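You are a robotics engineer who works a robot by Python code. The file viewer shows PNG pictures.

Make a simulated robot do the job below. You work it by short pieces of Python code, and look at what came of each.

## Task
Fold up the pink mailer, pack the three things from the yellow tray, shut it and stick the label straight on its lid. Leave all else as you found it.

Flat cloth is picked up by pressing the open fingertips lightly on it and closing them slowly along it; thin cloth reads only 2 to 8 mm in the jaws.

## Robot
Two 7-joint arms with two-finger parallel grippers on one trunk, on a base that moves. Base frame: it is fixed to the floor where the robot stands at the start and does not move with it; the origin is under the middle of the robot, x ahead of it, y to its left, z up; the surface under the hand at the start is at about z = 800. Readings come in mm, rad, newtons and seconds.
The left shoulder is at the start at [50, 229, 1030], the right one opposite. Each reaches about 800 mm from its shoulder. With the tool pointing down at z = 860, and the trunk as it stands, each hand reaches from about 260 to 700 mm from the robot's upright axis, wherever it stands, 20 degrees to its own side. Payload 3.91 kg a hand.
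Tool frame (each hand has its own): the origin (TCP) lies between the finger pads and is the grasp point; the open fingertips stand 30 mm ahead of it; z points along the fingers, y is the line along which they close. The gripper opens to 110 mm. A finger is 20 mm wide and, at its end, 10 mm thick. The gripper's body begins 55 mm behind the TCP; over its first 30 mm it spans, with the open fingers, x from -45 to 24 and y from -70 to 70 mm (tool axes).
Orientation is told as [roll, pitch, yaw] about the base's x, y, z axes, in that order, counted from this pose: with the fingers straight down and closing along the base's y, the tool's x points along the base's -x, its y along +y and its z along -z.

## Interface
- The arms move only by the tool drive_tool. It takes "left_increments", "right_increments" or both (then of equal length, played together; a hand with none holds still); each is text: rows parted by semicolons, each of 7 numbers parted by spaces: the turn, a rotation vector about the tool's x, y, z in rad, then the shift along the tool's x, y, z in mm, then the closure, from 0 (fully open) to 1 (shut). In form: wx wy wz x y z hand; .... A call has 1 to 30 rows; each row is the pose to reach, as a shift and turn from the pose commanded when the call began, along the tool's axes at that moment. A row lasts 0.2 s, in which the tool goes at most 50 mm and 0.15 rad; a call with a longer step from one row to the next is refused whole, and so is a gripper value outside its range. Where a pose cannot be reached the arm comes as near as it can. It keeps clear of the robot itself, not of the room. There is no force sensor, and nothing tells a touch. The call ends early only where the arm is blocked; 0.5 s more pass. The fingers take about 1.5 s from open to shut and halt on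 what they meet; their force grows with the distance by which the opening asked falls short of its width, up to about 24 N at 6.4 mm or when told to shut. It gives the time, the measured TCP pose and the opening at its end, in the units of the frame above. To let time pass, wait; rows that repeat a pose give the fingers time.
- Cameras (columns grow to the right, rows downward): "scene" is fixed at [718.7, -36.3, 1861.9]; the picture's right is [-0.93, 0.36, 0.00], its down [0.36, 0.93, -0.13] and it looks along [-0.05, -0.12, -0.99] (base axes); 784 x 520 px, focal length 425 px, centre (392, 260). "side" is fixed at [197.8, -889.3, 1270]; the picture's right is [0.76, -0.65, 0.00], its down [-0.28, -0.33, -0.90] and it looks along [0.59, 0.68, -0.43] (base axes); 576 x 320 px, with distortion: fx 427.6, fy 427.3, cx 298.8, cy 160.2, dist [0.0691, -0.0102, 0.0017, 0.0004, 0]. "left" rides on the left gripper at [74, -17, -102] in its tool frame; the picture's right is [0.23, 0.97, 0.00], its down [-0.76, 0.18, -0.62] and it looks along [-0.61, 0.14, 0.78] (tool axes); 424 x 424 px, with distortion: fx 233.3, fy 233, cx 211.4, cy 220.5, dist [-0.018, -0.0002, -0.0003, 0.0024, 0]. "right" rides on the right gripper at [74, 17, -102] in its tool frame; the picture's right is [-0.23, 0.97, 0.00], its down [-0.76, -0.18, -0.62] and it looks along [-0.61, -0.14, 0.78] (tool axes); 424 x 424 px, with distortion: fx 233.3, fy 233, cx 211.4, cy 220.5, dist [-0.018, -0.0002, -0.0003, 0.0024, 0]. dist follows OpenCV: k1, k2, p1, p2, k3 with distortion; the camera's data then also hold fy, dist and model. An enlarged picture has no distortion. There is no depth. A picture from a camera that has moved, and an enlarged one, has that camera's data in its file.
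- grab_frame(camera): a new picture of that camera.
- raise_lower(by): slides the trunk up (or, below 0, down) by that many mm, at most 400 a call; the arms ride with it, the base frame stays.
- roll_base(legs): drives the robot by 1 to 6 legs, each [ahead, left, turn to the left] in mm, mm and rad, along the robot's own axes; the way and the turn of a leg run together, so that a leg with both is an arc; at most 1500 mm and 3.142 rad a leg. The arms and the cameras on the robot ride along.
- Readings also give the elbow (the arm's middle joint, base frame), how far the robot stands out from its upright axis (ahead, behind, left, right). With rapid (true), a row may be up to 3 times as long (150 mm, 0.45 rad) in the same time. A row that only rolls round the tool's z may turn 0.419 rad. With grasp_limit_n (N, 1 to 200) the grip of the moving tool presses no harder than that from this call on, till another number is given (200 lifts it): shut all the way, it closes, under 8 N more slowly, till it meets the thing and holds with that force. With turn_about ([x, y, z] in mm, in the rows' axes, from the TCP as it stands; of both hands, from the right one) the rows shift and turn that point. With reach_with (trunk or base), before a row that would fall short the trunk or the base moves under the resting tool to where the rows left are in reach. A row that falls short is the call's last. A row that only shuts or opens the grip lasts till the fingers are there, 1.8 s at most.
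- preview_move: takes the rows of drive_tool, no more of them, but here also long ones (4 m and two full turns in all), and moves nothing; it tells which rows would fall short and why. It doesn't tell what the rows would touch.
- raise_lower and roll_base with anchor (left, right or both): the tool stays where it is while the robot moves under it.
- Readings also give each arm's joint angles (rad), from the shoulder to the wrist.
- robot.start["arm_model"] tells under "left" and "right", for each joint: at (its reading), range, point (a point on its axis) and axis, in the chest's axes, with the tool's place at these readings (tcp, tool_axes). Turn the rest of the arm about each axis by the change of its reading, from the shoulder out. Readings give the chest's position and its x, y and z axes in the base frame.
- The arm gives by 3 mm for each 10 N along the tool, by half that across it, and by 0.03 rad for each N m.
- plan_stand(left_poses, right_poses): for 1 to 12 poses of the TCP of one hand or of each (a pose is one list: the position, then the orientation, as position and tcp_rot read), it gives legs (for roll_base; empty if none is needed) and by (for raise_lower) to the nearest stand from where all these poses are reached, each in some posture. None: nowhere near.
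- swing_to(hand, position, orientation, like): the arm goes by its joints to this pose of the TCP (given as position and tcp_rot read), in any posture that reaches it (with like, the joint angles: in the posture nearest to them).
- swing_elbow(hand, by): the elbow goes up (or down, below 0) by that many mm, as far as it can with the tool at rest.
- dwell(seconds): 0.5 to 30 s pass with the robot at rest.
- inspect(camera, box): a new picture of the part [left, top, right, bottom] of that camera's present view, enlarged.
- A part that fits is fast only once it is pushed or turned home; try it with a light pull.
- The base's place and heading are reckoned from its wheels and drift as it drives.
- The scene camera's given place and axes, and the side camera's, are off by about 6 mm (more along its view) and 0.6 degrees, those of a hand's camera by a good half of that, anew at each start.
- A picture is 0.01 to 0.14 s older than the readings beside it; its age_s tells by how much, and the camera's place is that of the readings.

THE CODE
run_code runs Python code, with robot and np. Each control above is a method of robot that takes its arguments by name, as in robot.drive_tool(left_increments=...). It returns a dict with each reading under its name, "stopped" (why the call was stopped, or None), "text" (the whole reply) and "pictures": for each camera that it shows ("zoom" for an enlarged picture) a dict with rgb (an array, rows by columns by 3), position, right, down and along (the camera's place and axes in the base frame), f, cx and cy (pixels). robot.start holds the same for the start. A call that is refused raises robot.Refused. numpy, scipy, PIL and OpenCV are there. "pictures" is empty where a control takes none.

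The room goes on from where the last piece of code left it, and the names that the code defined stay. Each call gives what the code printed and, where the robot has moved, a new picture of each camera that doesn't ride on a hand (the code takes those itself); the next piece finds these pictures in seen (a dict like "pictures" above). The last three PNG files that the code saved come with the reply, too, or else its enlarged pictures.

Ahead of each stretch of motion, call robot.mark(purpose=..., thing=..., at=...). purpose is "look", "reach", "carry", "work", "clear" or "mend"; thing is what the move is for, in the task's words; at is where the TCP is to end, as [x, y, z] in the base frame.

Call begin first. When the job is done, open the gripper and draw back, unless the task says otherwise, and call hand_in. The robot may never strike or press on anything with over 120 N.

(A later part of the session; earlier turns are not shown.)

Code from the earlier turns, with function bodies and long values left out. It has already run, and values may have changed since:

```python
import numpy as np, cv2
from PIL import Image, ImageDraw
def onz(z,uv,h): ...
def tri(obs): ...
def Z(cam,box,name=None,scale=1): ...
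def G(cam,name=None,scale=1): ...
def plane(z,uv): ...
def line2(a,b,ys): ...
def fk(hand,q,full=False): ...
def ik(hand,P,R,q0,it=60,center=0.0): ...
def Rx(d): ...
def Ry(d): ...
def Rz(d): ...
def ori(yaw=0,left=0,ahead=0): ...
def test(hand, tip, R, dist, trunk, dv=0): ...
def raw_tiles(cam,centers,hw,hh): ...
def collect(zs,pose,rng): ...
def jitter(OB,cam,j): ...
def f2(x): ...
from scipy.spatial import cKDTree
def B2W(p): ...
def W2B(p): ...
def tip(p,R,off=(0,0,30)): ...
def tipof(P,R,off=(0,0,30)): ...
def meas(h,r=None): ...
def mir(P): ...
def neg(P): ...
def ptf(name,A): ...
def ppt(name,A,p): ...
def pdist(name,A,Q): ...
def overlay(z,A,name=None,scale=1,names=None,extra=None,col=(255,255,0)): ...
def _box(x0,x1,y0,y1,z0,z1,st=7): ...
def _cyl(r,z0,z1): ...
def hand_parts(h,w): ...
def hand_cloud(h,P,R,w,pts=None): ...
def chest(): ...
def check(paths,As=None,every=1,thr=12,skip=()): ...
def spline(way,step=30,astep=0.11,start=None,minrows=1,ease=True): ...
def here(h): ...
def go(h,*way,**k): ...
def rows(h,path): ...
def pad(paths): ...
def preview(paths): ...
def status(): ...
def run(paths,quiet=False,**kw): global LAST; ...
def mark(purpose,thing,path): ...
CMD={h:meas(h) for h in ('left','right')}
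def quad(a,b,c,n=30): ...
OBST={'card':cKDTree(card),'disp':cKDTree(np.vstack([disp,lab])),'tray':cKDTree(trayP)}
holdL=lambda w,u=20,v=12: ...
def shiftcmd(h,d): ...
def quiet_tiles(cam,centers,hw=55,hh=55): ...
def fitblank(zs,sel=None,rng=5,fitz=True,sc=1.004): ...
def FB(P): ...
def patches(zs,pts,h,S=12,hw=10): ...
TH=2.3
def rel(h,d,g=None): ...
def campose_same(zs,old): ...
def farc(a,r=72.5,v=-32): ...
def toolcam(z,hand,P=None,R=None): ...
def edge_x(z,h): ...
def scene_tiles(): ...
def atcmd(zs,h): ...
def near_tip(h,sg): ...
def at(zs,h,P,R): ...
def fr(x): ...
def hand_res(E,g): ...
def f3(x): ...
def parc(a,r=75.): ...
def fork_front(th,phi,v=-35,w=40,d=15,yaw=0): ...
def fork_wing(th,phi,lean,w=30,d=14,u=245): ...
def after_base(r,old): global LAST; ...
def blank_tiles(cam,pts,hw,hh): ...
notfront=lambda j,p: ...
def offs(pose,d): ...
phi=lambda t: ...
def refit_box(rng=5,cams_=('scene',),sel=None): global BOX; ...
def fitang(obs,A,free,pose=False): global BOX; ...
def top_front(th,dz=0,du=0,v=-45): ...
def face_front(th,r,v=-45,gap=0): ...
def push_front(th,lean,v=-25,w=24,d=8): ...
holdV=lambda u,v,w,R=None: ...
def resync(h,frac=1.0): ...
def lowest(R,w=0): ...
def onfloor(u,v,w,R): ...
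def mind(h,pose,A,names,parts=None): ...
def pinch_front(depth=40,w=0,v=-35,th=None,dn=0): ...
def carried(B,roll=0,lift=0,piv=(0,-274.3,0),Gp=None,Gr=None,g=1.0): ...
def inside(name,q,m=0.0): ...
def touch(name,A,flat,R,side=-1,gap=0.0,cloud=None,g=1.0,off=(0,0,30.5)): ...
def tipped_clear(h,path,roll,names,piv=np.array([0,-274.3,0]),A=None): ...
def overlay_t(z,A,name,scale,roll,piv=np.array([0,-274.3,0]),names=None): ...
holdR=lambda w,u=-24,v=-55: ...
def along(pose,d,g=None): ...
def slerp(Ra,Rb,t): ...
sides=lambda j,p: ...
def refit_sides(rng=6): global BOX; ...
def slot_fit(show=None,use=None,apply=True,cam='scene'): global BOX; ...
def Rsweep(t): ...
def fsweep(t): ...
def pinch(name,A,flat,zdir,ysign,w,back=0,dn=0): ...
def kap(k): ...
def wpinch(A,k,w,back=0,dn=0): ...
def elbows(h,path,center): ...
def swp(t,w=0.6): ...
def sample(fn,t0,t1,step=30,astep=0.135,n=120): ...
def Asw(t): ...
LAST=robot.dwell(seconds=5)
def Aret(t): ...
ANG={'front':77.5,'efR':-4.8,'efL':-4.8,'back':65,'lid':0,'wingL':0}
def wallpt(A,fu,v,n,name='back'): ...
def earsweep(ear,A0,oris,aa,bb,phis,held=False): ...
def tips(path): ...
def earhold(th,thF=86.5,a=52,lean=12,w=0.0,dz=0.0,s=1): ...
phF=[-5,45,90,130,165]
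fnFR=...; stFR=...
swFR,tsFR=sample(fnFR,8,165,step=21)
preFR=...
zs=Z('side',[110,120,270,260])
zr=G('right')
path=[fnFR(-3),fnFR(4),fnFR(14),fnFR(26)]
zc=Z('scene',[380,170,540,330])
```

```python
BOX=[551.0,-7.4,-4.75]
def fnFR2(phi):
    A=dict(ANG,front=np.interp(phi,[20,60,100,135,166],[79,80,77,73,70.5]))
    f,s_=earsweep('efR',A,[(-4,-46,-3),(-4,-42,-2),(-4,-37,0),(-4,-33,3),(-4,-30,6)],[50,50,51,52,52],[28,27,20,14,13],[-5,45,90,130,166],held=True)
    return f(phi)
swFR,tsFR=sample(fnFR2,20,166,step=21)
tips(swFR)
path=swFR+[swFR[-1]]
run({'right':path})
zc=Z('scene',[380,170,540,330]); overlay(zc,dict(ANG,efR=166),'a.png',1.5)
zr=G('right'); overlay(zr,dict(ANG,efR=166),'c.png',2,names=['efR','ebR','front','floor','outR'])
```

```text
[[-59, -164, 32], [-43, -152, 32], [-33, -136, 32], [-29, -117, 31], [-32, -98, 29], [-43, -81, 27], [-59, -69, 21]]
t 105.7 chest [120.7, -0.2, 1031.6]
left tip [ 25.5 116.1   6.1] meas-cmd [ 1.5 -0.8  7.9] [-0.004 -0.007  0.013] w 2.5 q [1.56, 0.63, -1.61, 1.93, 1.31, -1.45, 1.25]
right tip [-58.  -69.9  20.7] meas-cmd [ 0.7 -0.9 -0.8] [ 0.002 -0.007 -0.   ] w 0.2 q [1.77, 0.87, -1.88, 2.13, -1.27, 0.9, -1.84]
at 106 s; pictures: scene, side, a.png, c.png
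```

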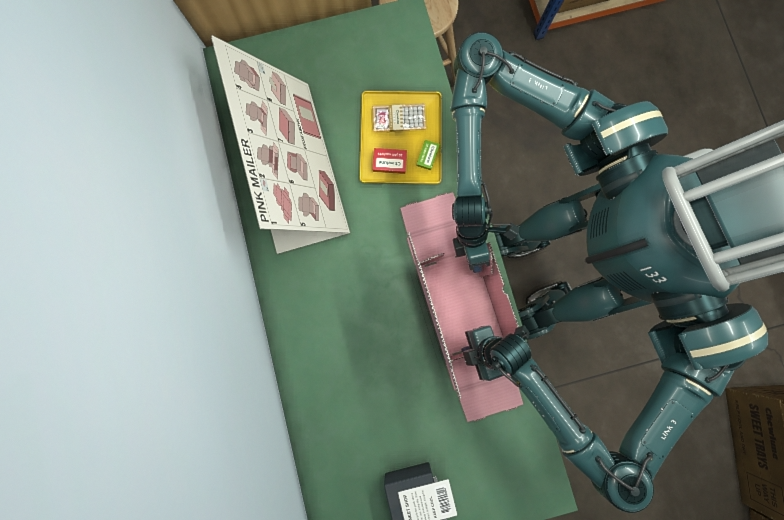

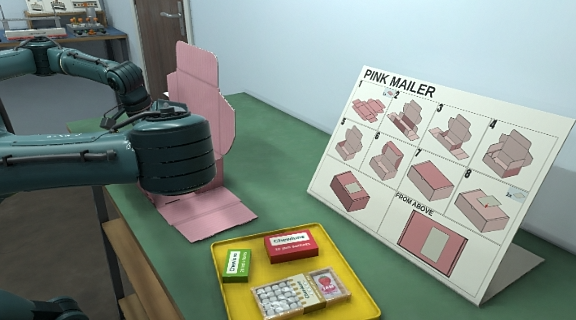

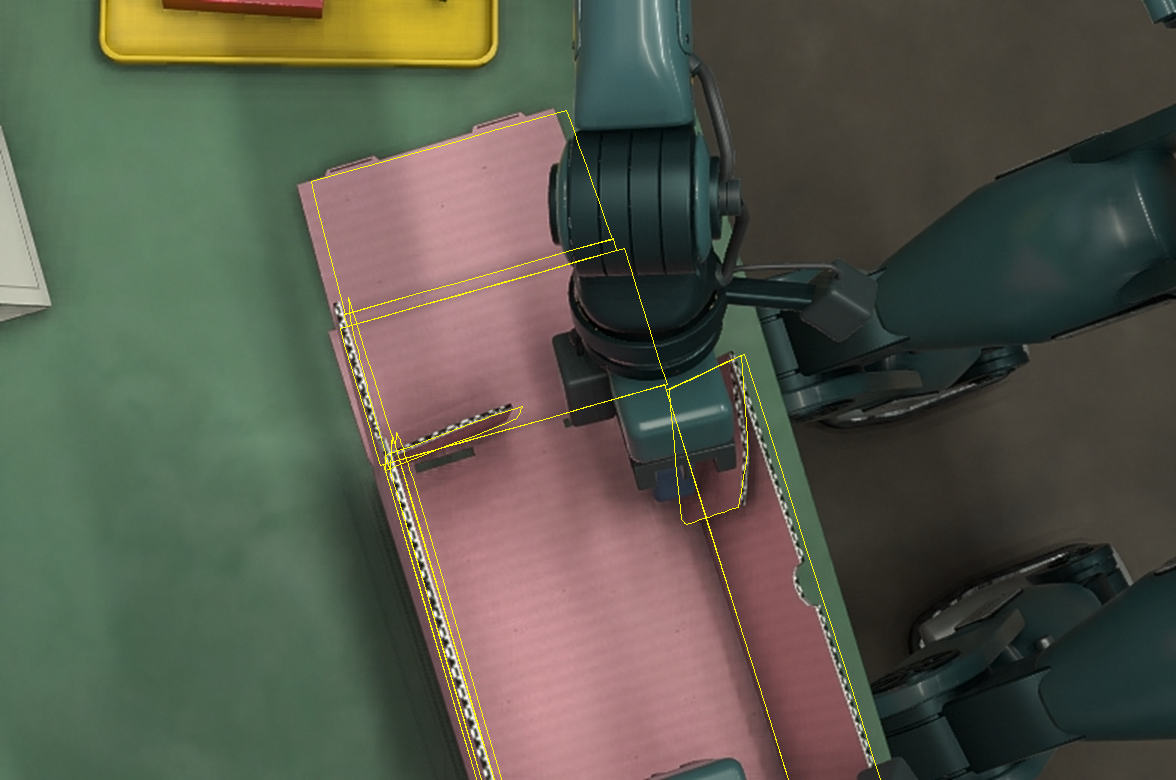

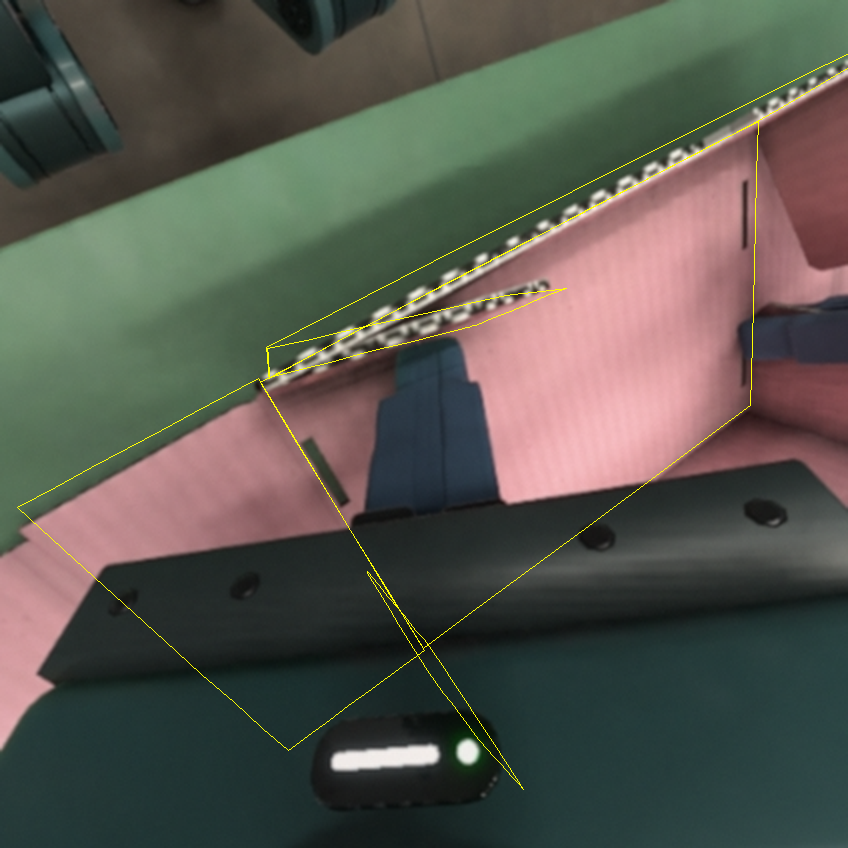

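```python
zc2=Z('scene',[420,340,560,440]); 
Image.fromarray(zc2['rgb']).resize((1176,780),Image.LANCZOS).save('a.png')
zt=Z('scene',[345,85,455,190]); Image.fromarray(zt['rgb']).resize((1568,1040),Image.LANCZOS).save('b.png')
zu=Z('side',[205,215,385,320]); Image.fromarray(zu['rgb']).resize((1728,960),Image.LANCZOS).save('c.png')
```

```text
at 106 s; pictures: a.png, b.png, c.png
```

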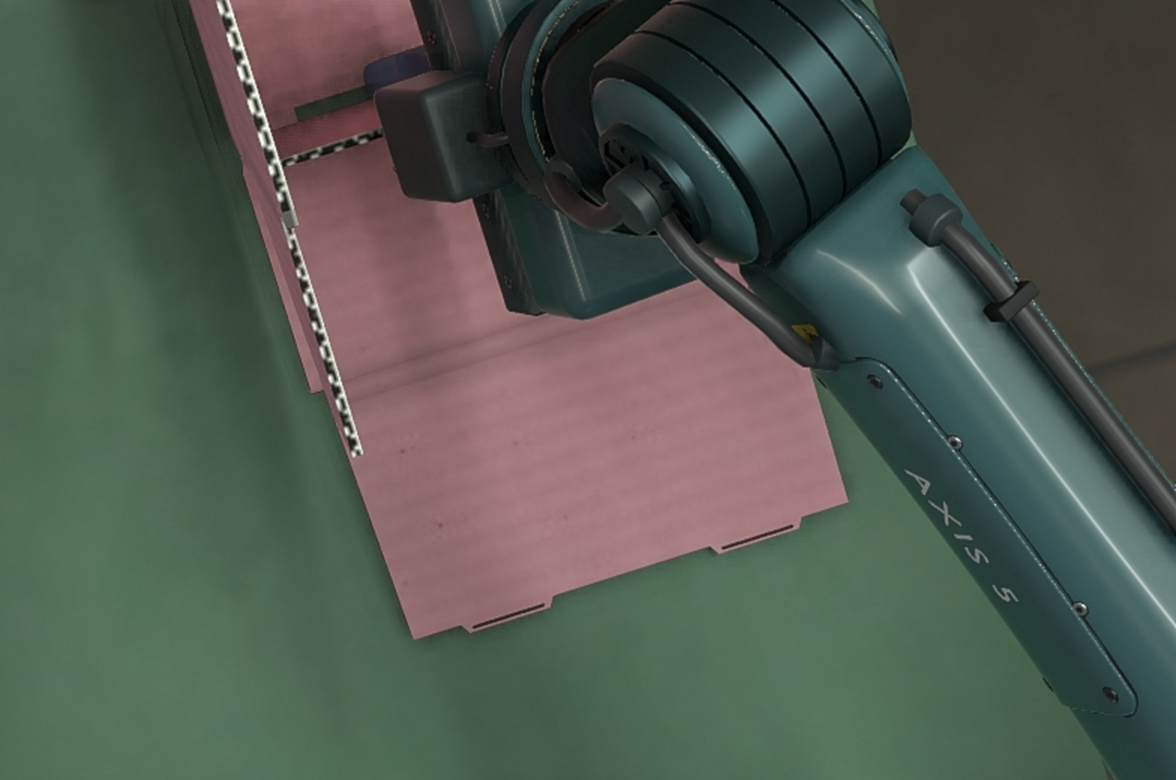

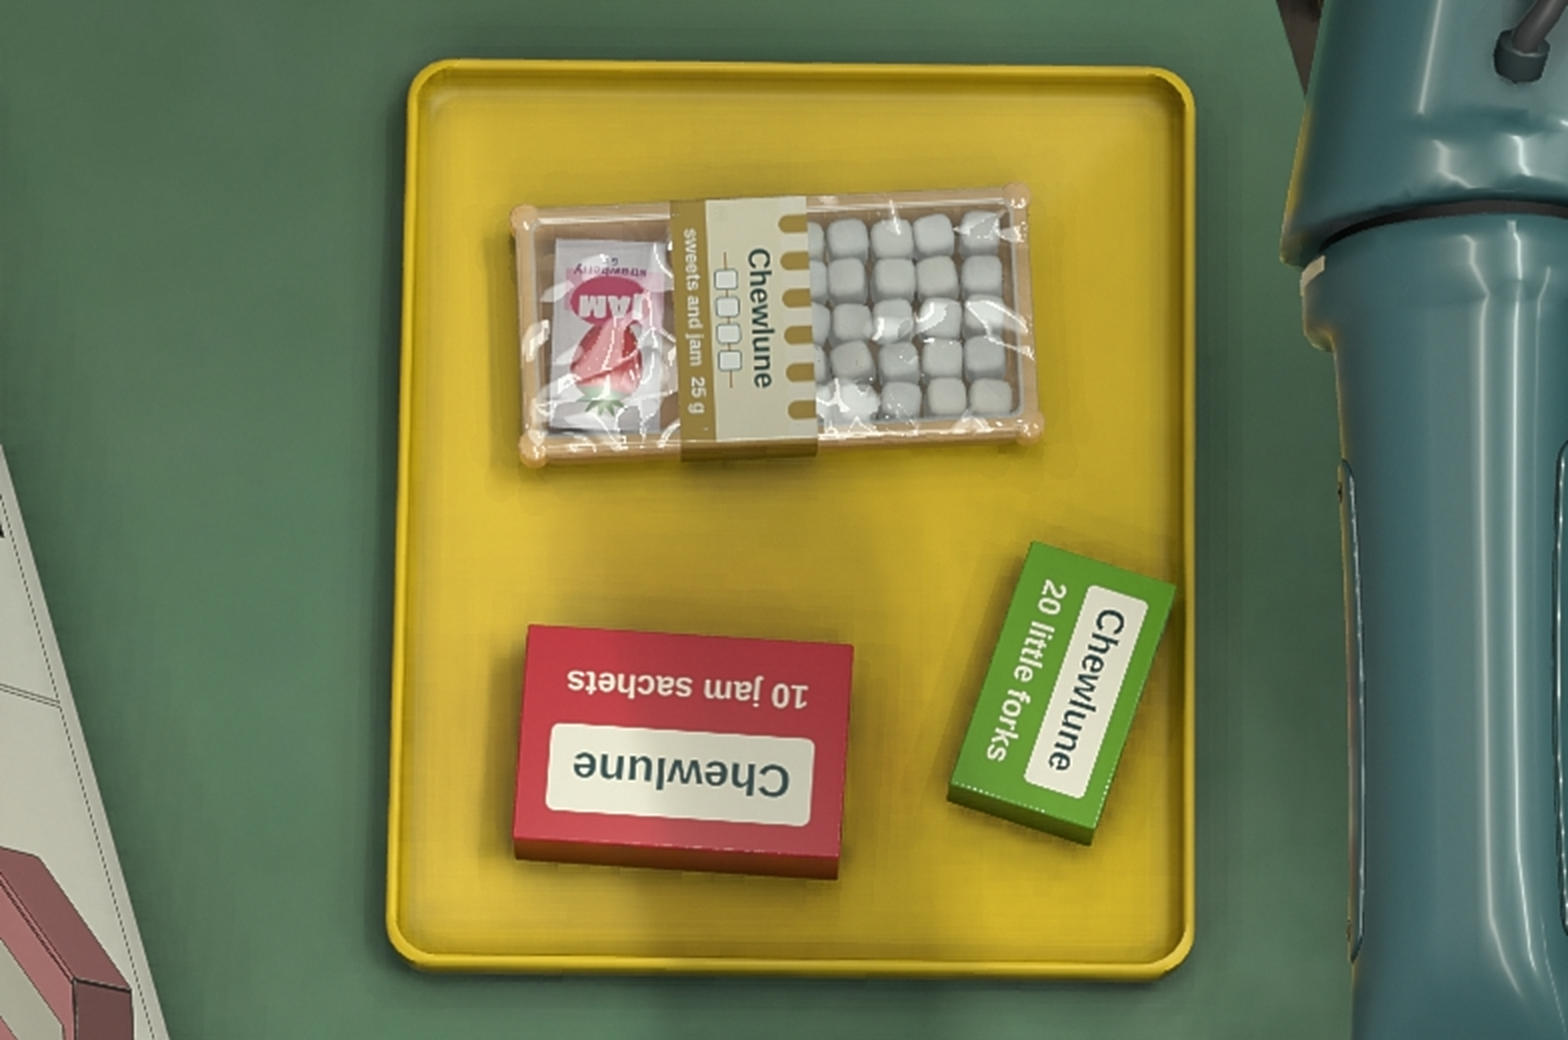

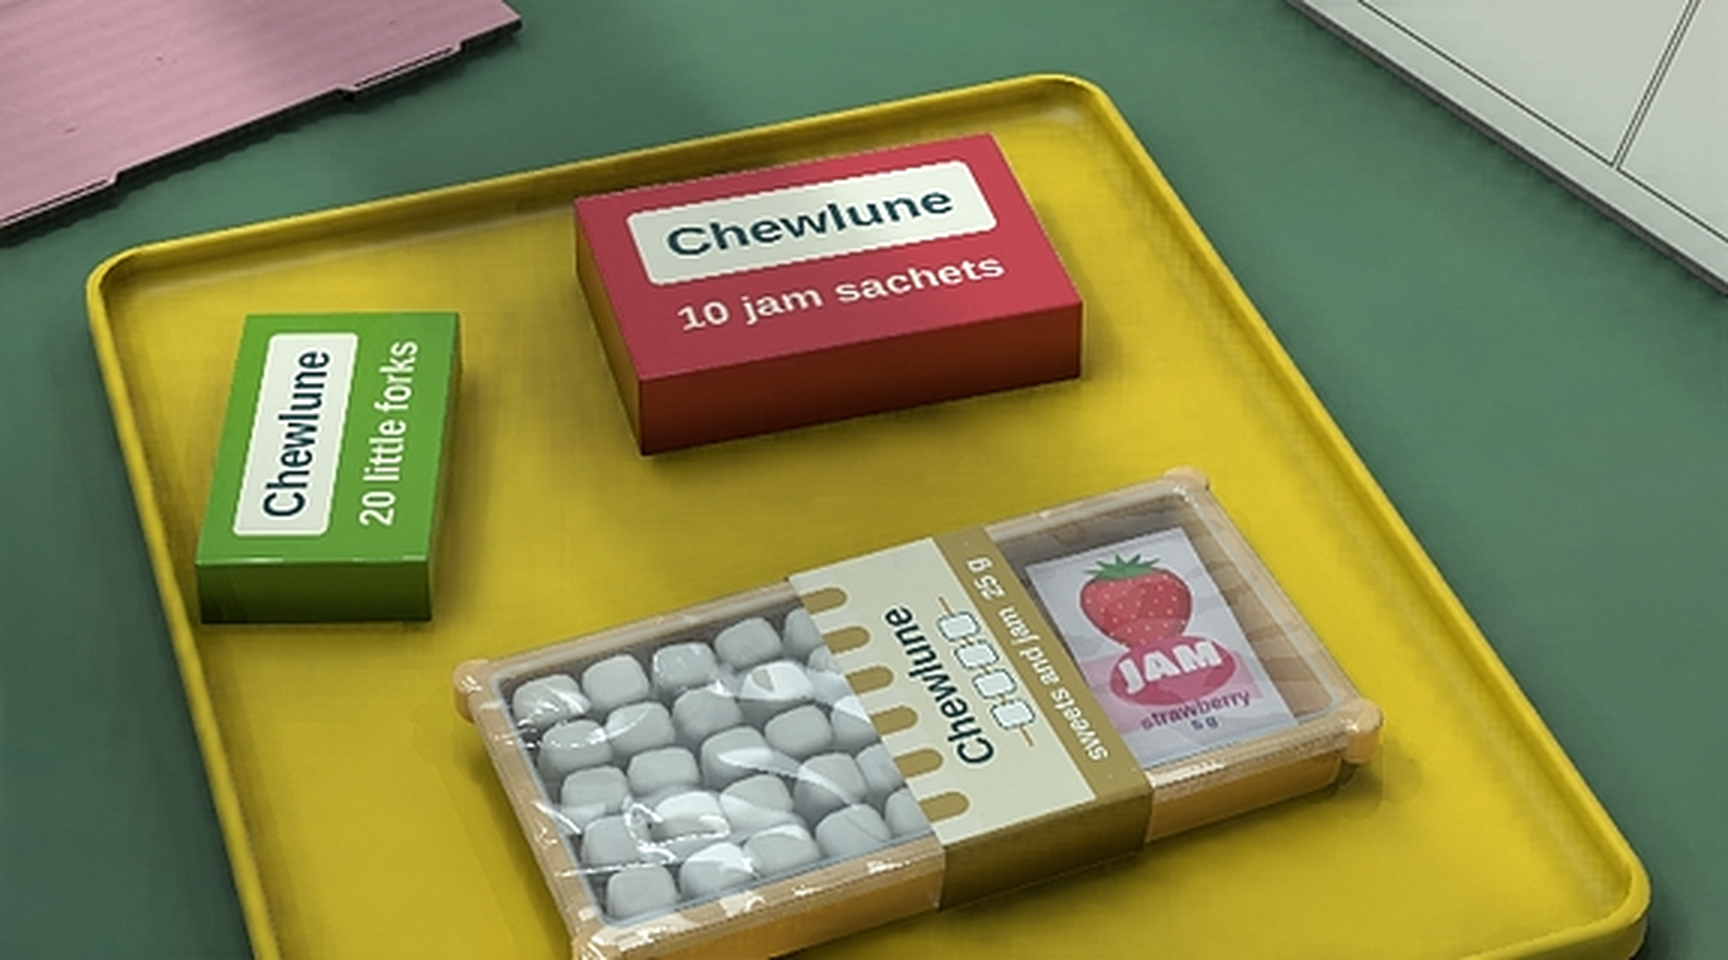

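```python
obs=[(zc,(299/1.5,185/1.5),'inR',(70.3,-274.3)),(zc,(554/1.5,110/1.5),'inR',(-70.3,-274.3)),(zc,(330/1.5,333/1.5),'outR',(77.5,-194.8)),(zc,(444/1.5,459/1.5),'floor',(40.4,-113.9)),
     (zc2,(414/1.5,639/1.5),'inL',(70.3,274.3)),(zc2,(848/1.5,502/1.5),'inL',(-70.3,274.3)),(zc2,(311/1.5,392/1.5),'outL',(77.5,194.8))]
_,Bn=fitang(obs,ANG,[],pose=True); BOX=Bn
def T2(a,b):
    r_=tri([(zt,(a[0]/2,a[1]/2)),(zu,(b[0]/3,b[1]/3))]); return r_
red=[T2((529,625),(1081,302)),T2((854,645),(640,380)),T2((839,856),(575,200)),T2((514,838),(990,134))]
grn=[T2((1032,541),(429,561)),T2((1176,585),(196,564)),T2((1093,830),(245,314)),T2((948,786),(459,312))]
band=[T2((670,201),(1150,785)),T2((807,196),(945,845)),T2((818,436),(790,576)),T2((682,442),(985,526))]
for n,L_ in (('red',red),('grn',grn),('band',band)): print(n,[np.round(p[0] if isinstance(p,tuple) else p,1).tolist() for p in L_],[np.round(p[1],1) if isinstance(p,tuple) else '' for p in L_])
```

```text
{} [553.4  -7.3  -3.8] res px [ 0.3  2.1 -0.1  1.7  0.6  1.   1.1  1.6 -0.2 -1.  -1.6 -0.9  0.6 -1.5]
red [[614.5, -453.6, 821.2], [537.9, -418.9, 821.2], [561.6, -367.2, 821.5], [638.1, -401.6, 820.8]] [array([0.1, 0.1]), array([0., 0.]), array([0.1, 0.1]), array([0.1, 0.1])]
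grn [[483.7, -430.4, 817.1], [452.9, -405.7, 817.4], [497.0, -351.7, 817.2], [527.9, -376.3, 816.7]] [array([0.1, 0.1]), array([0.1, 0.1]), array([0.3, 0.3]), array([0.1, 0.1])]
band [[539.1, -550.4, 819.5], [505.3, -539.0, 819.8], [526.1, -475.8, 820.0], [560.0, -487.2, 819.5]] [array([0.1, 0.1]), array([0.3, 0.3]), array([0.1, 0.1]), array([0.3, 0.3])]
at 106 s; pictures: none, as the robot has not moved
```

```python
redP=np.array([p[0] for p in red]); grnP=np.array([p[0] for p in grn]); bandP=np.array([p[0] for p in band])
swP=np.array([onz(zt,(a/2,b/2),819.0) for a,b in ((513,208),(1027,186),(1041,432),(523,457))]); print(swP.round(1))
print('rim',T2((1175,940),(105,268))[0].round(1),T2((403,945),(1065,82))[0].round(1), T2((425,75),(1635,890))[0].round(1))
print('red bottom',T2((838,879),(578,272))[0].round(1), onz(zu,(642/3,455/3),801.5).round(1),onz(zu,(1080/3,376/3),801.5).round(1), 'grn',onz(zu,(430/3,620/3),801.5).round(1))
rimP=np.array([onz(zt,(a/2,b/2),812) for a,b in ((408,58),(1196,66),(1194,972),(386,962))]); print(rimP.round(1))
def quadpts(Q,n=24):
    a=np.linspace(0,1,n)[:,None,None]; b=np.linspace(0,1,n)[None,:,None]
    return ((1-a)*(1-b)*Q[0]+a*(1-b)*Q[1]+a*b*Q[2]+(1-a)*b*Q[3]).reshape(-1,3)
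def loop(Q,n=70): return np.vstack([Q[i]+np.linspace(0,1,n)[:,None]*(Q[(i+1)%4]-Q[i]) for i in range(4)])
OBST['tray']=cKDTree(np.vstack([loop(rimP),quadpts(redP),quadpts(grnP),quadpts(swP,34)]))
print(W2B(rimP).round(0),W2B(redP).round(0),W2B(grnP).round(0))
```

```text
[[[ 578.4 -563.5  819. ]]

 [[ 449.8 -521.3  819. ]]

 [[ 471.  -456.6  819. ]]

 [[ 599.9 -498.1  819. ]]]
rim [ 486.9 -317.8  813.4] [ 673.3 -387.5  810.9] [ 586.3 -610.2  812.3]
red bottom [ 561.7 -367.   804.4] [[ 539.9 -416.1  801.5]] [[ 617.  -451.2  801.5]] grn [[ 485.1 -427.5  801.5]]
[[[ 588.9 -616.6  812. ]]

 [[ 393.7 -540.1  812. ]]

 [[ 485.6 -308.7  812. ]]

 [[ 679.9 -385.2  812. ]]]
[[[  76. -606.   12.]]

 [[-124. -542.   12.]]

 [[ -48. -305.   12.]]

 [[ 151. -369.   12.]]] [[  91. -441.   21.]
 [  12. -412.   21.]
 [  32. -359.   22.]
 [ 111. -388.   21.]] [[ -41. -427.   17.]
 [ -74. -404.   18.]
 [ -33. -347.   17.]
 [  -1. -370.   17.]]
at 106 s; pictures: none, as the robot has not moved
```

```python
import matplotlib
matplotlib.use('Agg')
import matplotlib.pyplot as plt
```

```text
Traceback (most recent call last):
  File "code108", line 1, in <module>
    import matplotlib
ModuleNotFoundError: No module named 'matplotlib'
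at 106 s; pictures: none, as the robot has not moved
```

```python
from scipy.interpolate import PchipInterpolator as PC
ANG.update(front=71,efR=86,ebR=85,efL=84,ebL=90,back=86.7)
def tiltpose(pose,tau,sv):
    """sv: the side that is worked on (it goes up); pivot under the other side"""
    piv=np.array([0,-sv*PIVV,PIVW]); Q=Rx(sv*tau); Rb=Rz(BOX[2])
    return (B2W(Q@(W2B(pose[0])-piv)+piv),Rb@Q@Rb.T@pose[1],pose[2])
PIVV,PIVW=126.0,2.3
def chain(tb,Sg):
    d_=lambda a:np.array([-np.cos(np.radians(a)),np.sin(np.radians(a))])
    H0=np.array([0,TH/2]); H1=H0+74.8*d_(tb); H2=H1+6.5*d_(tb+Sg/2); e=d_(tb+Sg)
    return H0,H1,H2,e,np.array([-e[1],e[0]])     # last: outer normal of the inner panel
def rollpose(tb,Sg,d,lam,w,sv,u0=-8,ahead=-4,gap=0.0,both=False):
    H0,H1,H2,e,n=chain(tb,Sg); yu=np.array([np.cos(np.radians(lam)),np.sin(np.radians(lam))])
    def place(w):
        C=[w/2*yu,(w/2+10)*yu]; k=int(np.argmin([c@n for c in C])); t=np.clip(0.5-0.5*(yu@n)*3,0,1); m=C[0]*(1-t)+C[1]*t
        return H2+(d-m@e)*e+(TH/2+gap-C[k]@n)*n
    if both:   # opening at which the outer finger just touches the outer panel
        no=np.array([-np.sin(np.radians(tb)),-np.cos(np.radians(tb))])
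        for _ in range(30): w-=((place(w)-w/2*yu-H0)@no-TH/2)/max(-(yu@no),0.3)*0.7
    T=place(w)
    return (*tip((u0,sv*(120-T[0]),T[1]),ori(0,sv*lam,ahead),(0,0,30.5)),1-w/110),T,w
#        t   tb   Sg   d   lam(rel) w  tau
KEY=np.array([[0,0,0,36,80,58,18],[1,28,5,36,71,58,9],[2,55,15,35,62,58,0],[3,75,30,35,60,58,0],[4,90,52,36,56,58,0],[5,90,90,42,36,54,0],[6,90,135,52,14,42,0],[7,90,165,57,4,23,0],[8,90,180,57,0,8.8,0]],float)
KI=PC(KEY[:,0],KEY[:,1:],axis=0)
def sidestate(t,sv):
    tb,Sg,d,lam,w,tau=KI(t); S='L' if sv>0 else 'R'
    p,T,w=rollpose(tb,Sg,d,lam,w,sv,both=t>=4)
    return tiltpose(p,tau,sv),{'out'+S:tb,'top'+S:Sg/2,'in'+S:Sg/2},tau,T,w,lam
im=Image.new('RGB',(1500,900),'white'); dr=ImageDraw.Draw(im)
for i,t in enumerate([0,1,2,3,3.99,4,5,6,7,8]):
    p,A_,tau,T,w,lam=sidestate(t,-1); tb,Sg=KI(t)[:2]; H0,H1,H2,e,n=chain(tb,Sg)
    ox,oy=200+(i%5)*280,380+(i//5)*440; X=lambda q:(ox+q[0]*1.2,oy-q[1]*1.2)
    dr.line([X((80,1)),X(H0),X(H1),X(H2),X(H2+76*e)],fill='red',width=3)
    yu=np.array([np.cos(np.radians(lam)),np.sin(np.radians(lam))]); zb=np.array([-yu[1],yu[0]])
    for s_ in (1,-1):
        dr.polygon([X(T+s_*a*yu+b*zb) for a,b in ((w/2,0),(w/2+10,0),(w/2+10,27),(w/2+15,27),(w/2+15,85),(w/2,85))],outline='blue')
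    dr.polygon([X(T+a*yu+b*zb) for a,b in ((-62,85),(62,85),(62,140),(-62,140))],outline='black')
    dr.text((ox-60,oy+20),f't{t} w{w:.1f} lam{lam:.0f} C1 {np.round(T-w/2*yu,1)}',fill='black')
im.save('a.png')
```

```text
at 106 s; pictures: a.png
```

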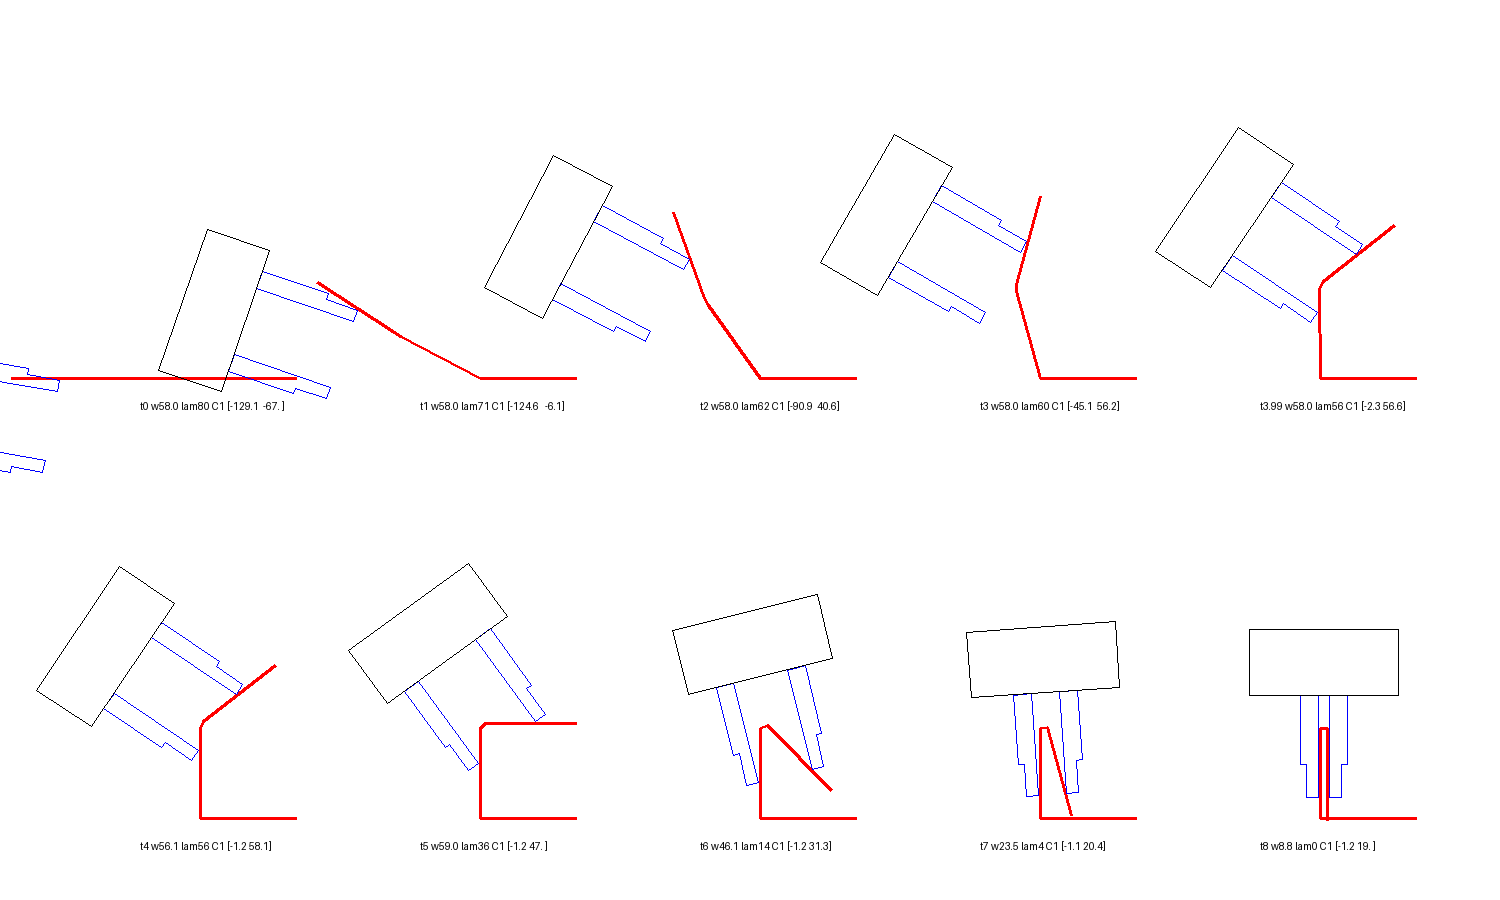

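```python
LH0=(CMD['left'][0]+np.array([0,0,7.0]),CMD['left'][1].copy(),1.0)     # the hold without its press
Lt=lambda tau:offs(tiltpose(LH0,tau,-1),[0,0,-7])
def under(sv,d,gap,tau=18,w=58):
    p,T,_=rollpose(0,0,d,62+tau,w,sv,gap=gap); return tiltpose(p,tau,sv)
outer=under(-1,73+24,10); tips([outer,under(-1,38,15),sidestate(0,-1)[0]])
exitR=go('right',(*tip((-33,-79,46),ori(-3,-33,3)),1.0),(*tip((-14,-100,88),ori(-2,-39,0)),1.0),(*tip((-10,-170,94),ori(-1,-48,-2)),0.85),outer,step=36)
tips(exitR)
n=len(exitR); tl=[Lt(0)]*(n-1)+[Lt(4),Lt(10),Lt(15.5),Lt(18)]
check({'right':exitR},[dict(ANG,efR=max(86,140-25*i)) for i in range(n)],thr=25,skip=('left',))
check({'left':tl[-4:]},thr=25,skip=('right',))
sc,tsc=sample(lambda t:sidestate(t,-1)[0],0.3,5.2,step=24,astep=0.12)
ins=[under(-1,68,13),under(-1,42,12)]
tips(ins+sc)
check({'right':exitR+ins+sc},[ANG]*(n+2)+[dict(ANG,**sidestate(t,-1)[1]) for t in tsc],thr=25,skip=('left',))
elbows('right',exitR+ins+sc,0); elbows('left',tl[-4:],0)
preview({'right':exitR+ins+sc[:14]})
print(len(exitR),len(sc),np.round(tsc,2))
```

```text
[[-8, -300, 88], [-8, -246, 65], [-8, -239, 78]]
[[-43, -74, 35], [-27, -83, 57], [-15, -96, 86], [-13, -121, 91], [-11, -156, 93], [-9, -190, 95], [-9, -221, 94], [-8, -251, 93], [-8, -278, 90], [-8, -300, 88]]
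reach {'right': (np.float64(0.0), 'j7', 8)}
close: {'right fing ebR': (22.9, 3), 'right fing efR': (-1.1, 0)}
reach {'left': (np.float64(0.54), 'j4', 3)}
close: {'left fing table': (-4.4, 2), 'left fing floor': (-1.1, 3), 'left fing ebL': (-1.1, 3), 'left fing efL': (14.1, 0), 'left fing outL': (-1.1, 3), 'left body ebL': (3.8, 0), 'left body efL': (4.1, 0), 'left cam front': (24.8, 0), 'left cam efL': (21.9, 1)}
[[-8, -273, 76], [-8, -248, 69], [-8, -218, 70], [-8, -198, 66], [-8, -177, 76], [-8, -155, 81], [-8, -133, 84], [-8, -111, 82], [-8, -103, 76], [-8, -100, 72], [-8, -98, 67], [-8, -97, 60]]
reach {'right': (np.float64(0.0), 'j7', 8)}
close: {'right fing ebR': (2.2, 18), 'right fing efR': (-0.9, 21), 'right fing outR': (0.3, 21), 'right fing topR': (16.0, 21), 'right fing inR': (-1.1, 12), 'right body efR': (7.9, 0)}
0 [[376, -459, 1069], [348, -481, 1069], [289, -516, 1047], [242, -532, 1034], [217, -534, 997], [217, -524, 947], [231, -516, 927], [251, -506, 916], [281, -491, 906], [315, -474, 907], [349, -458, 920]] [ 1.02  0.82 -0.84  2.06 -1.6   1.47 -2.01]
0 [[425, 407, 1022], [399, 438, 1009]] [ 1.45  0.83 -1.52  1.97  1.41 -1.18  1.11]
every row is in reach
10 10 [1.43 2.   2.43 2.91 3.33 3.81 4.35 4.64 4.91 5.2 ]
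at 106 s; pictures: scene, side
```

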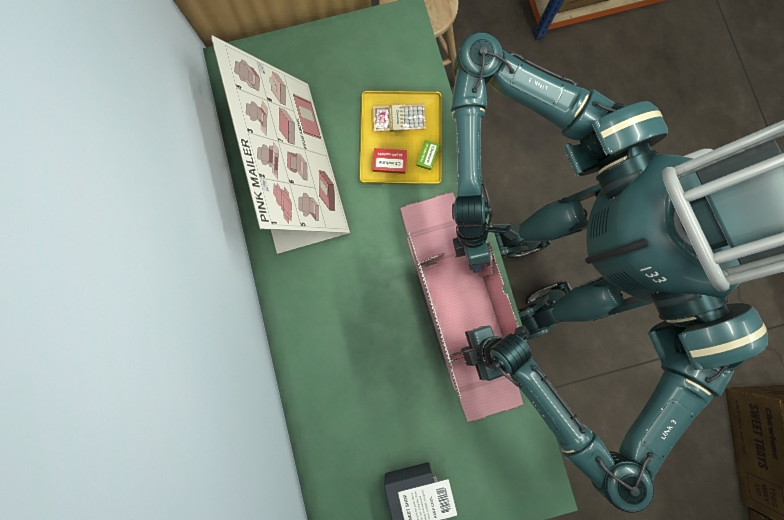

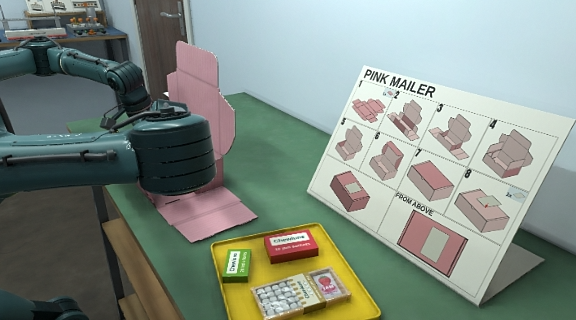

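```python
def rolled(pose,deg): return (pose[0],pose[1]@Rz(-deg),pose[2])     # same sense as the yaw of ori
print(np.abs(ori(-14,-62,-4)-ori(0,-62,-4)@Rz(14)).max())
ROLL=lambda t:float(np.interp(t,[0,1.2,3.4],[-18,-15,0]))
sideR=lambda t:rolled(sidestate(t,-1)[0],ROLL(t))
outer=rolled(under(-1,73+25,12),-20)
exitR=go('right',(*tip((-31,-77,46),ori(-5,-33,3)),1.0),(*tip((-13,-100,86),ori(-8,-39,0)),1.0),(*tip((-10,-170,94),ori(-13,-48,-2)),0.85),outer,step=36)
sc,tsc=sample(sideR,0.3,8,step=24,astep=0.12)
ins=[rolled(under(-1,68,15),-20),rolled(under(-1,42,13),-19)]
n=len(exitR)
check({'right':exitR+ins+sc},[ANG]*(n+2)+[dict(ANG,**sidestate(t,-1)[1]) for t in tsc],thr=25,skip=('left',))
elbows('right',exitR+ins+sc,0)
preview({'right':exitR+ins+sc[:17]})
print(len(exitR),len(sc),np.round(tsc,2))
```

```text
0.0
reach {'right': (np.float64(0.09), 'j7', 13)}
close: {'right fing table': (18.8, 26), 'right fing floor': (16.5, 26), 'right fing ebR': (2.2, 18), 'right fing efR': (-1.1, 26), 'right fing outR': (-0.0, 26), 'right fing topR': (0.0, 26), 'right fing inR': (-1.0, 12), 'right body efR': (6.7, 0), 'right body outR': (13.2, 26), 'right body topR': (13.2, 26), 'right body inR': (13.2, 26)}
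0 [[378, -458, 1070], [349, -481, 1070], [288, -516, 1048], [242, -532, 1036], [219, -536, 1031], [222, -536, 1028], [239, -532, 1027], [258, -527, 1028], [285, -518, 1033], [317, -502, 1049], [344, -483, 1077], [372, -454, 1105], [398, -417, 1128], [416, -384, 1143]] [ 2.03  0.58 -2.09  1.98 -1.37  1.18 -1.79]
every row is in reach
10 15 [1.42 1.99 2.42 2.88 3.31 3.76 4.32 4.61 4.88 5.17 5.43 5.71 6.08 6.66 8.  ]
at 106 s; pictures: scene, side
```

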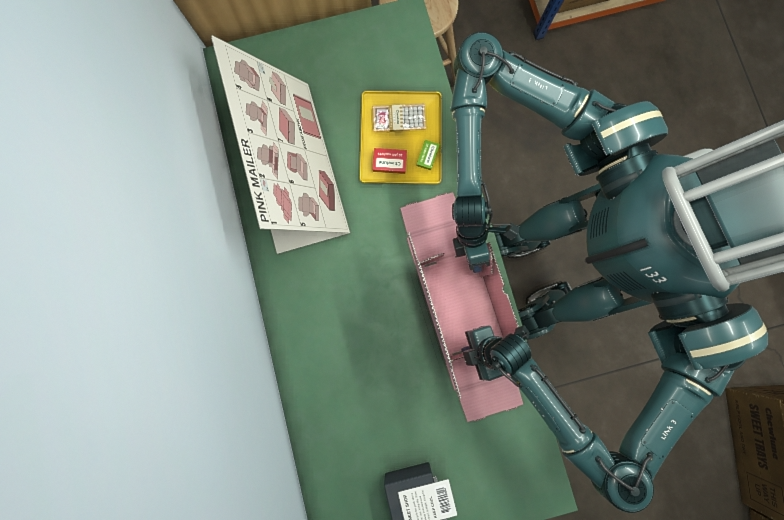

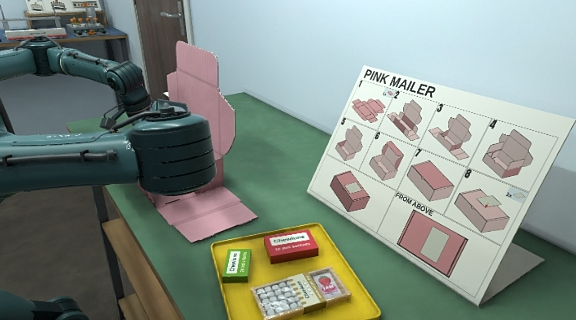

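```python
tl=[Lt(0)]*(n-2)+[Lt(a) for a in (2.5,7,12.5,16.5,18)]
mark('reach','right side panel of the pink mailer',exitR)
run({'right':exitR,'left':tl})
PIVT=np.array([0,PIVV,PIVW])
zc=Z('scene',[370,160,560,440]); overlay_t(zc,ANG,'a.png',1.5,-18,PIVT)
zs=Z('side',[70,30,300,260]); overlay_t(zs,ANG,'b.png',1.5,-18,PIVT)
zr=G('right'); overlay_t(zr,ANG,'c.png',2,-18,PIVT,names=['outR','inR','floor'])
```

```text
t 108.9 chest [120.4, -1.7, 1034.8]
left tip [ 26.4 117.    6.7] meas-cmd [ 2.9 -0.8  5.6] [0.001 0.    0.01 ] w 2.3 q [1.45, 0.82, -1.5, 1.97, 1.41, -1.19, 1.12]
right tip [  -8.5 -302.5   85.8] meas-cmd [-0.5 -0.9 -0.2] [ 0.002 -0.005  0.002] w 57.7 q [1.5, 1.5, -1.65, 1.68, -0.49, 1.27, -2.88]
at 109 s; pictures: scene, side, a.png, b.png, c.png
```

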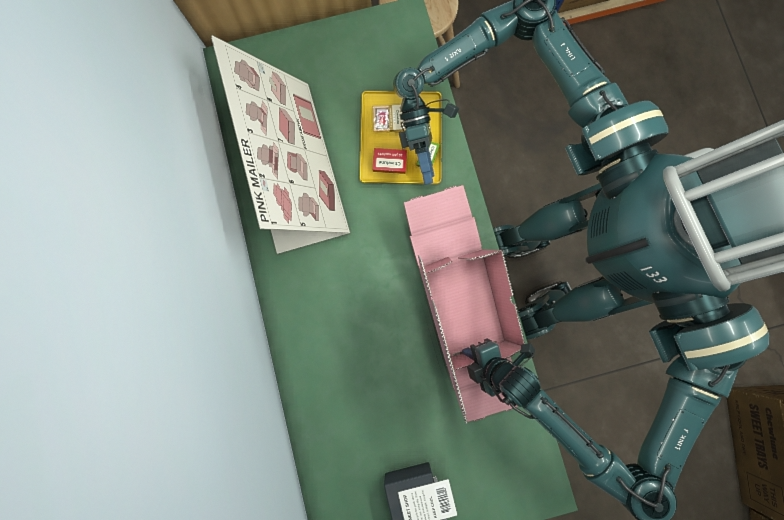

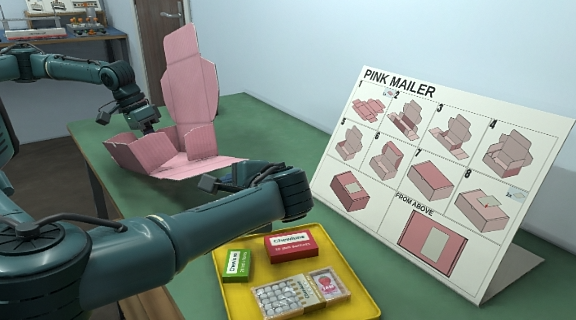

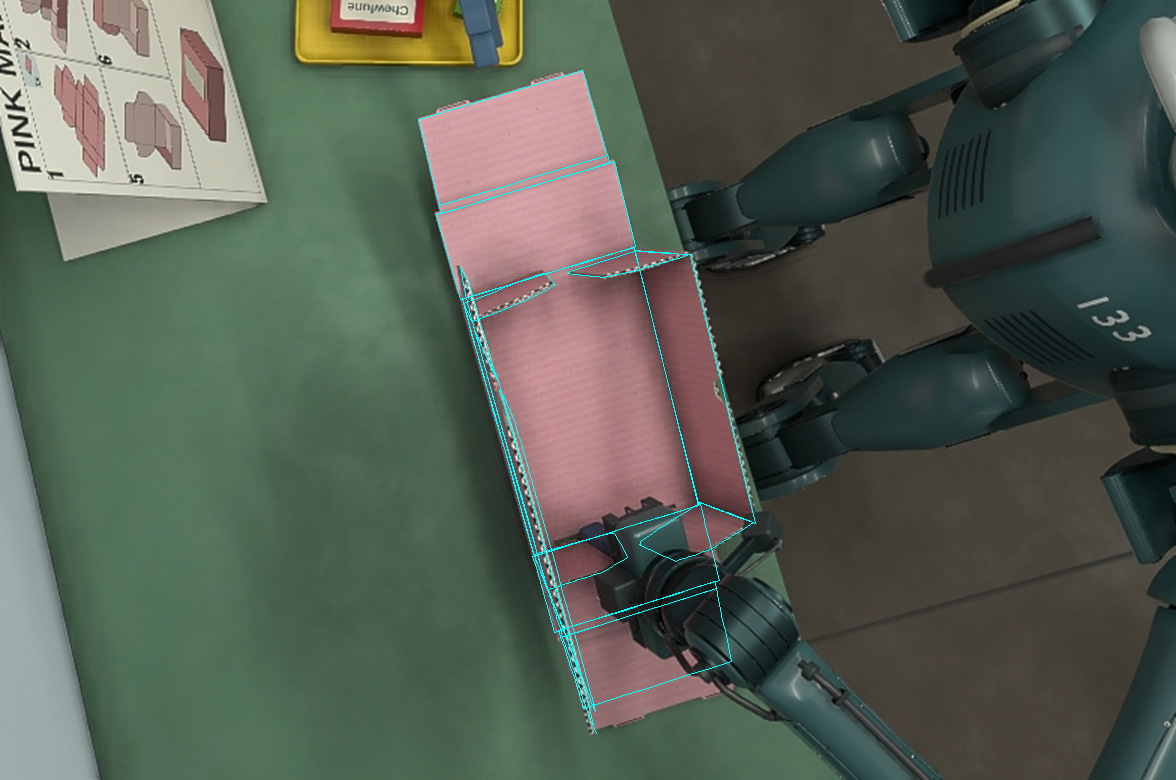

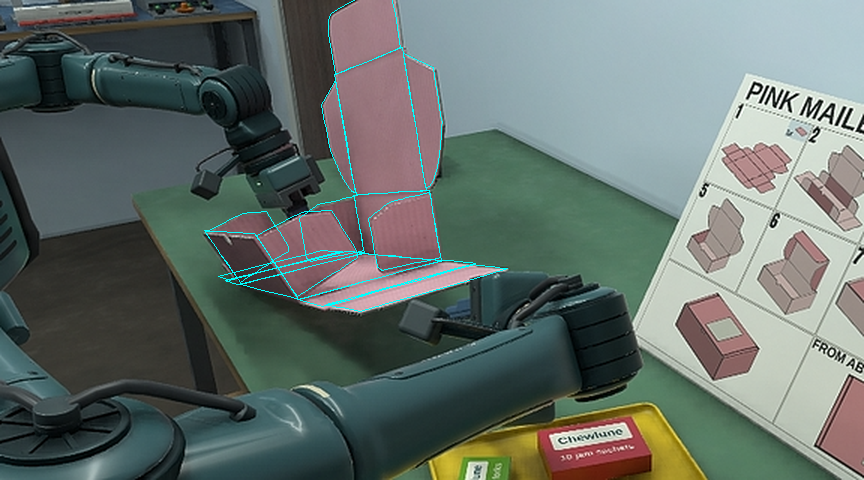

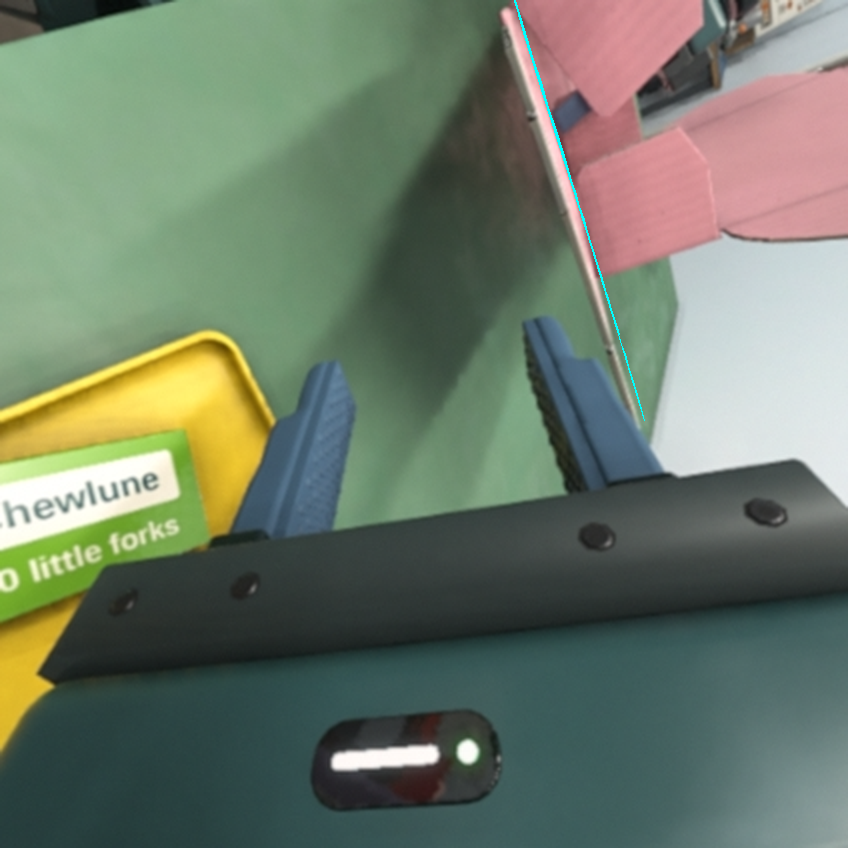

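```python
tt=[0.45,0.95,1.45,1.95,2.4,2.85,3.25,3.65,4.0]
pR_=ins+[sideR(t) for t in tt]
pL_=[Lt(18)]*2+[Lt(max(0,float(KI(t)[5]))) for t in tt]
tips(pR_)
mark('work','right side of the pink mailer',pR_)
run({'right':pR_,'left':pL_})
A4=dict(ANG,efR=90,ebR=90,**sidestate(4,-1)[1])
zc=Z('scene',[380,170,540,330]); overlay(zc,A4,'a.png',1.5)
zs=Z('side',[110,90,270,230]); overlay(zs,A4,'b.png',1.5)
zr=G('right'); overlay(zr,A4,'c.png',2,names=['outR','inR','topR','efR'])
print(LAST['text'][:600] if 'text' in LAST else '')
```

```text
[[-8, -274, 74], [-8, -249, 68], [-8, -237, 79], [-8, -229, 78], [-8, -218, 69], [-8, -200, 65], [-8, -179, 75], [-8, -158, 80], [-8, -138, 83], [-8, -117, 83], [-8, -106, 82]]
t 111.6 chest [120.5, -1.1, 1033.1]
left tip [ 25.5 117.5   5.6] meas-cmd [1.9 1.3 7.4] [-0.004 -0.006  0.007] w 2.5 q [1.56, 0.63, -1.6, 1.93, 1.31, -1.45, 1.24]
right tip [  -8.1 -107.4   83. ] meas-cmd [-0.2 -1.6  1.2] [ 0.006 -0.007 -0.002] w 55.8 q [1.67, 1.18, -1.79, 2.04, -0.8, 0.71, -2.67]
clock: 111.6
left_position: [579.2, 109.0, 834.6]
left_tcp_rot: [-0.004, -0.251, -0.081]
left_gripper_width: 2.5
left_joint angles: [1.557, 0.634, -1.604, 1.934, 1.311, -1.449, 1.239]
left_elbow: [435.0, 397.0, 1028.8]
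right_position: [535.2, -138.7, 899.5]
right_tcp_rot: [0.984, -0.076, -0.069]
right_gripper_width: 55.8
right_joint angles: [1.674, 1.176, -1.791, 2.04, -0.799, 0.71, -2.672]
right_elbow: [307.6, -507.7, 1042.4]
left joints allow a turn about the tool's z of: [4.189, -1.745]
right joints allow a turn about the tool's z of: [6.109, -0.349]
trunk travel left (down, up): [-253.0, 2
at 112 s; pictures: scene, side, a.png, b.png, c.png
```

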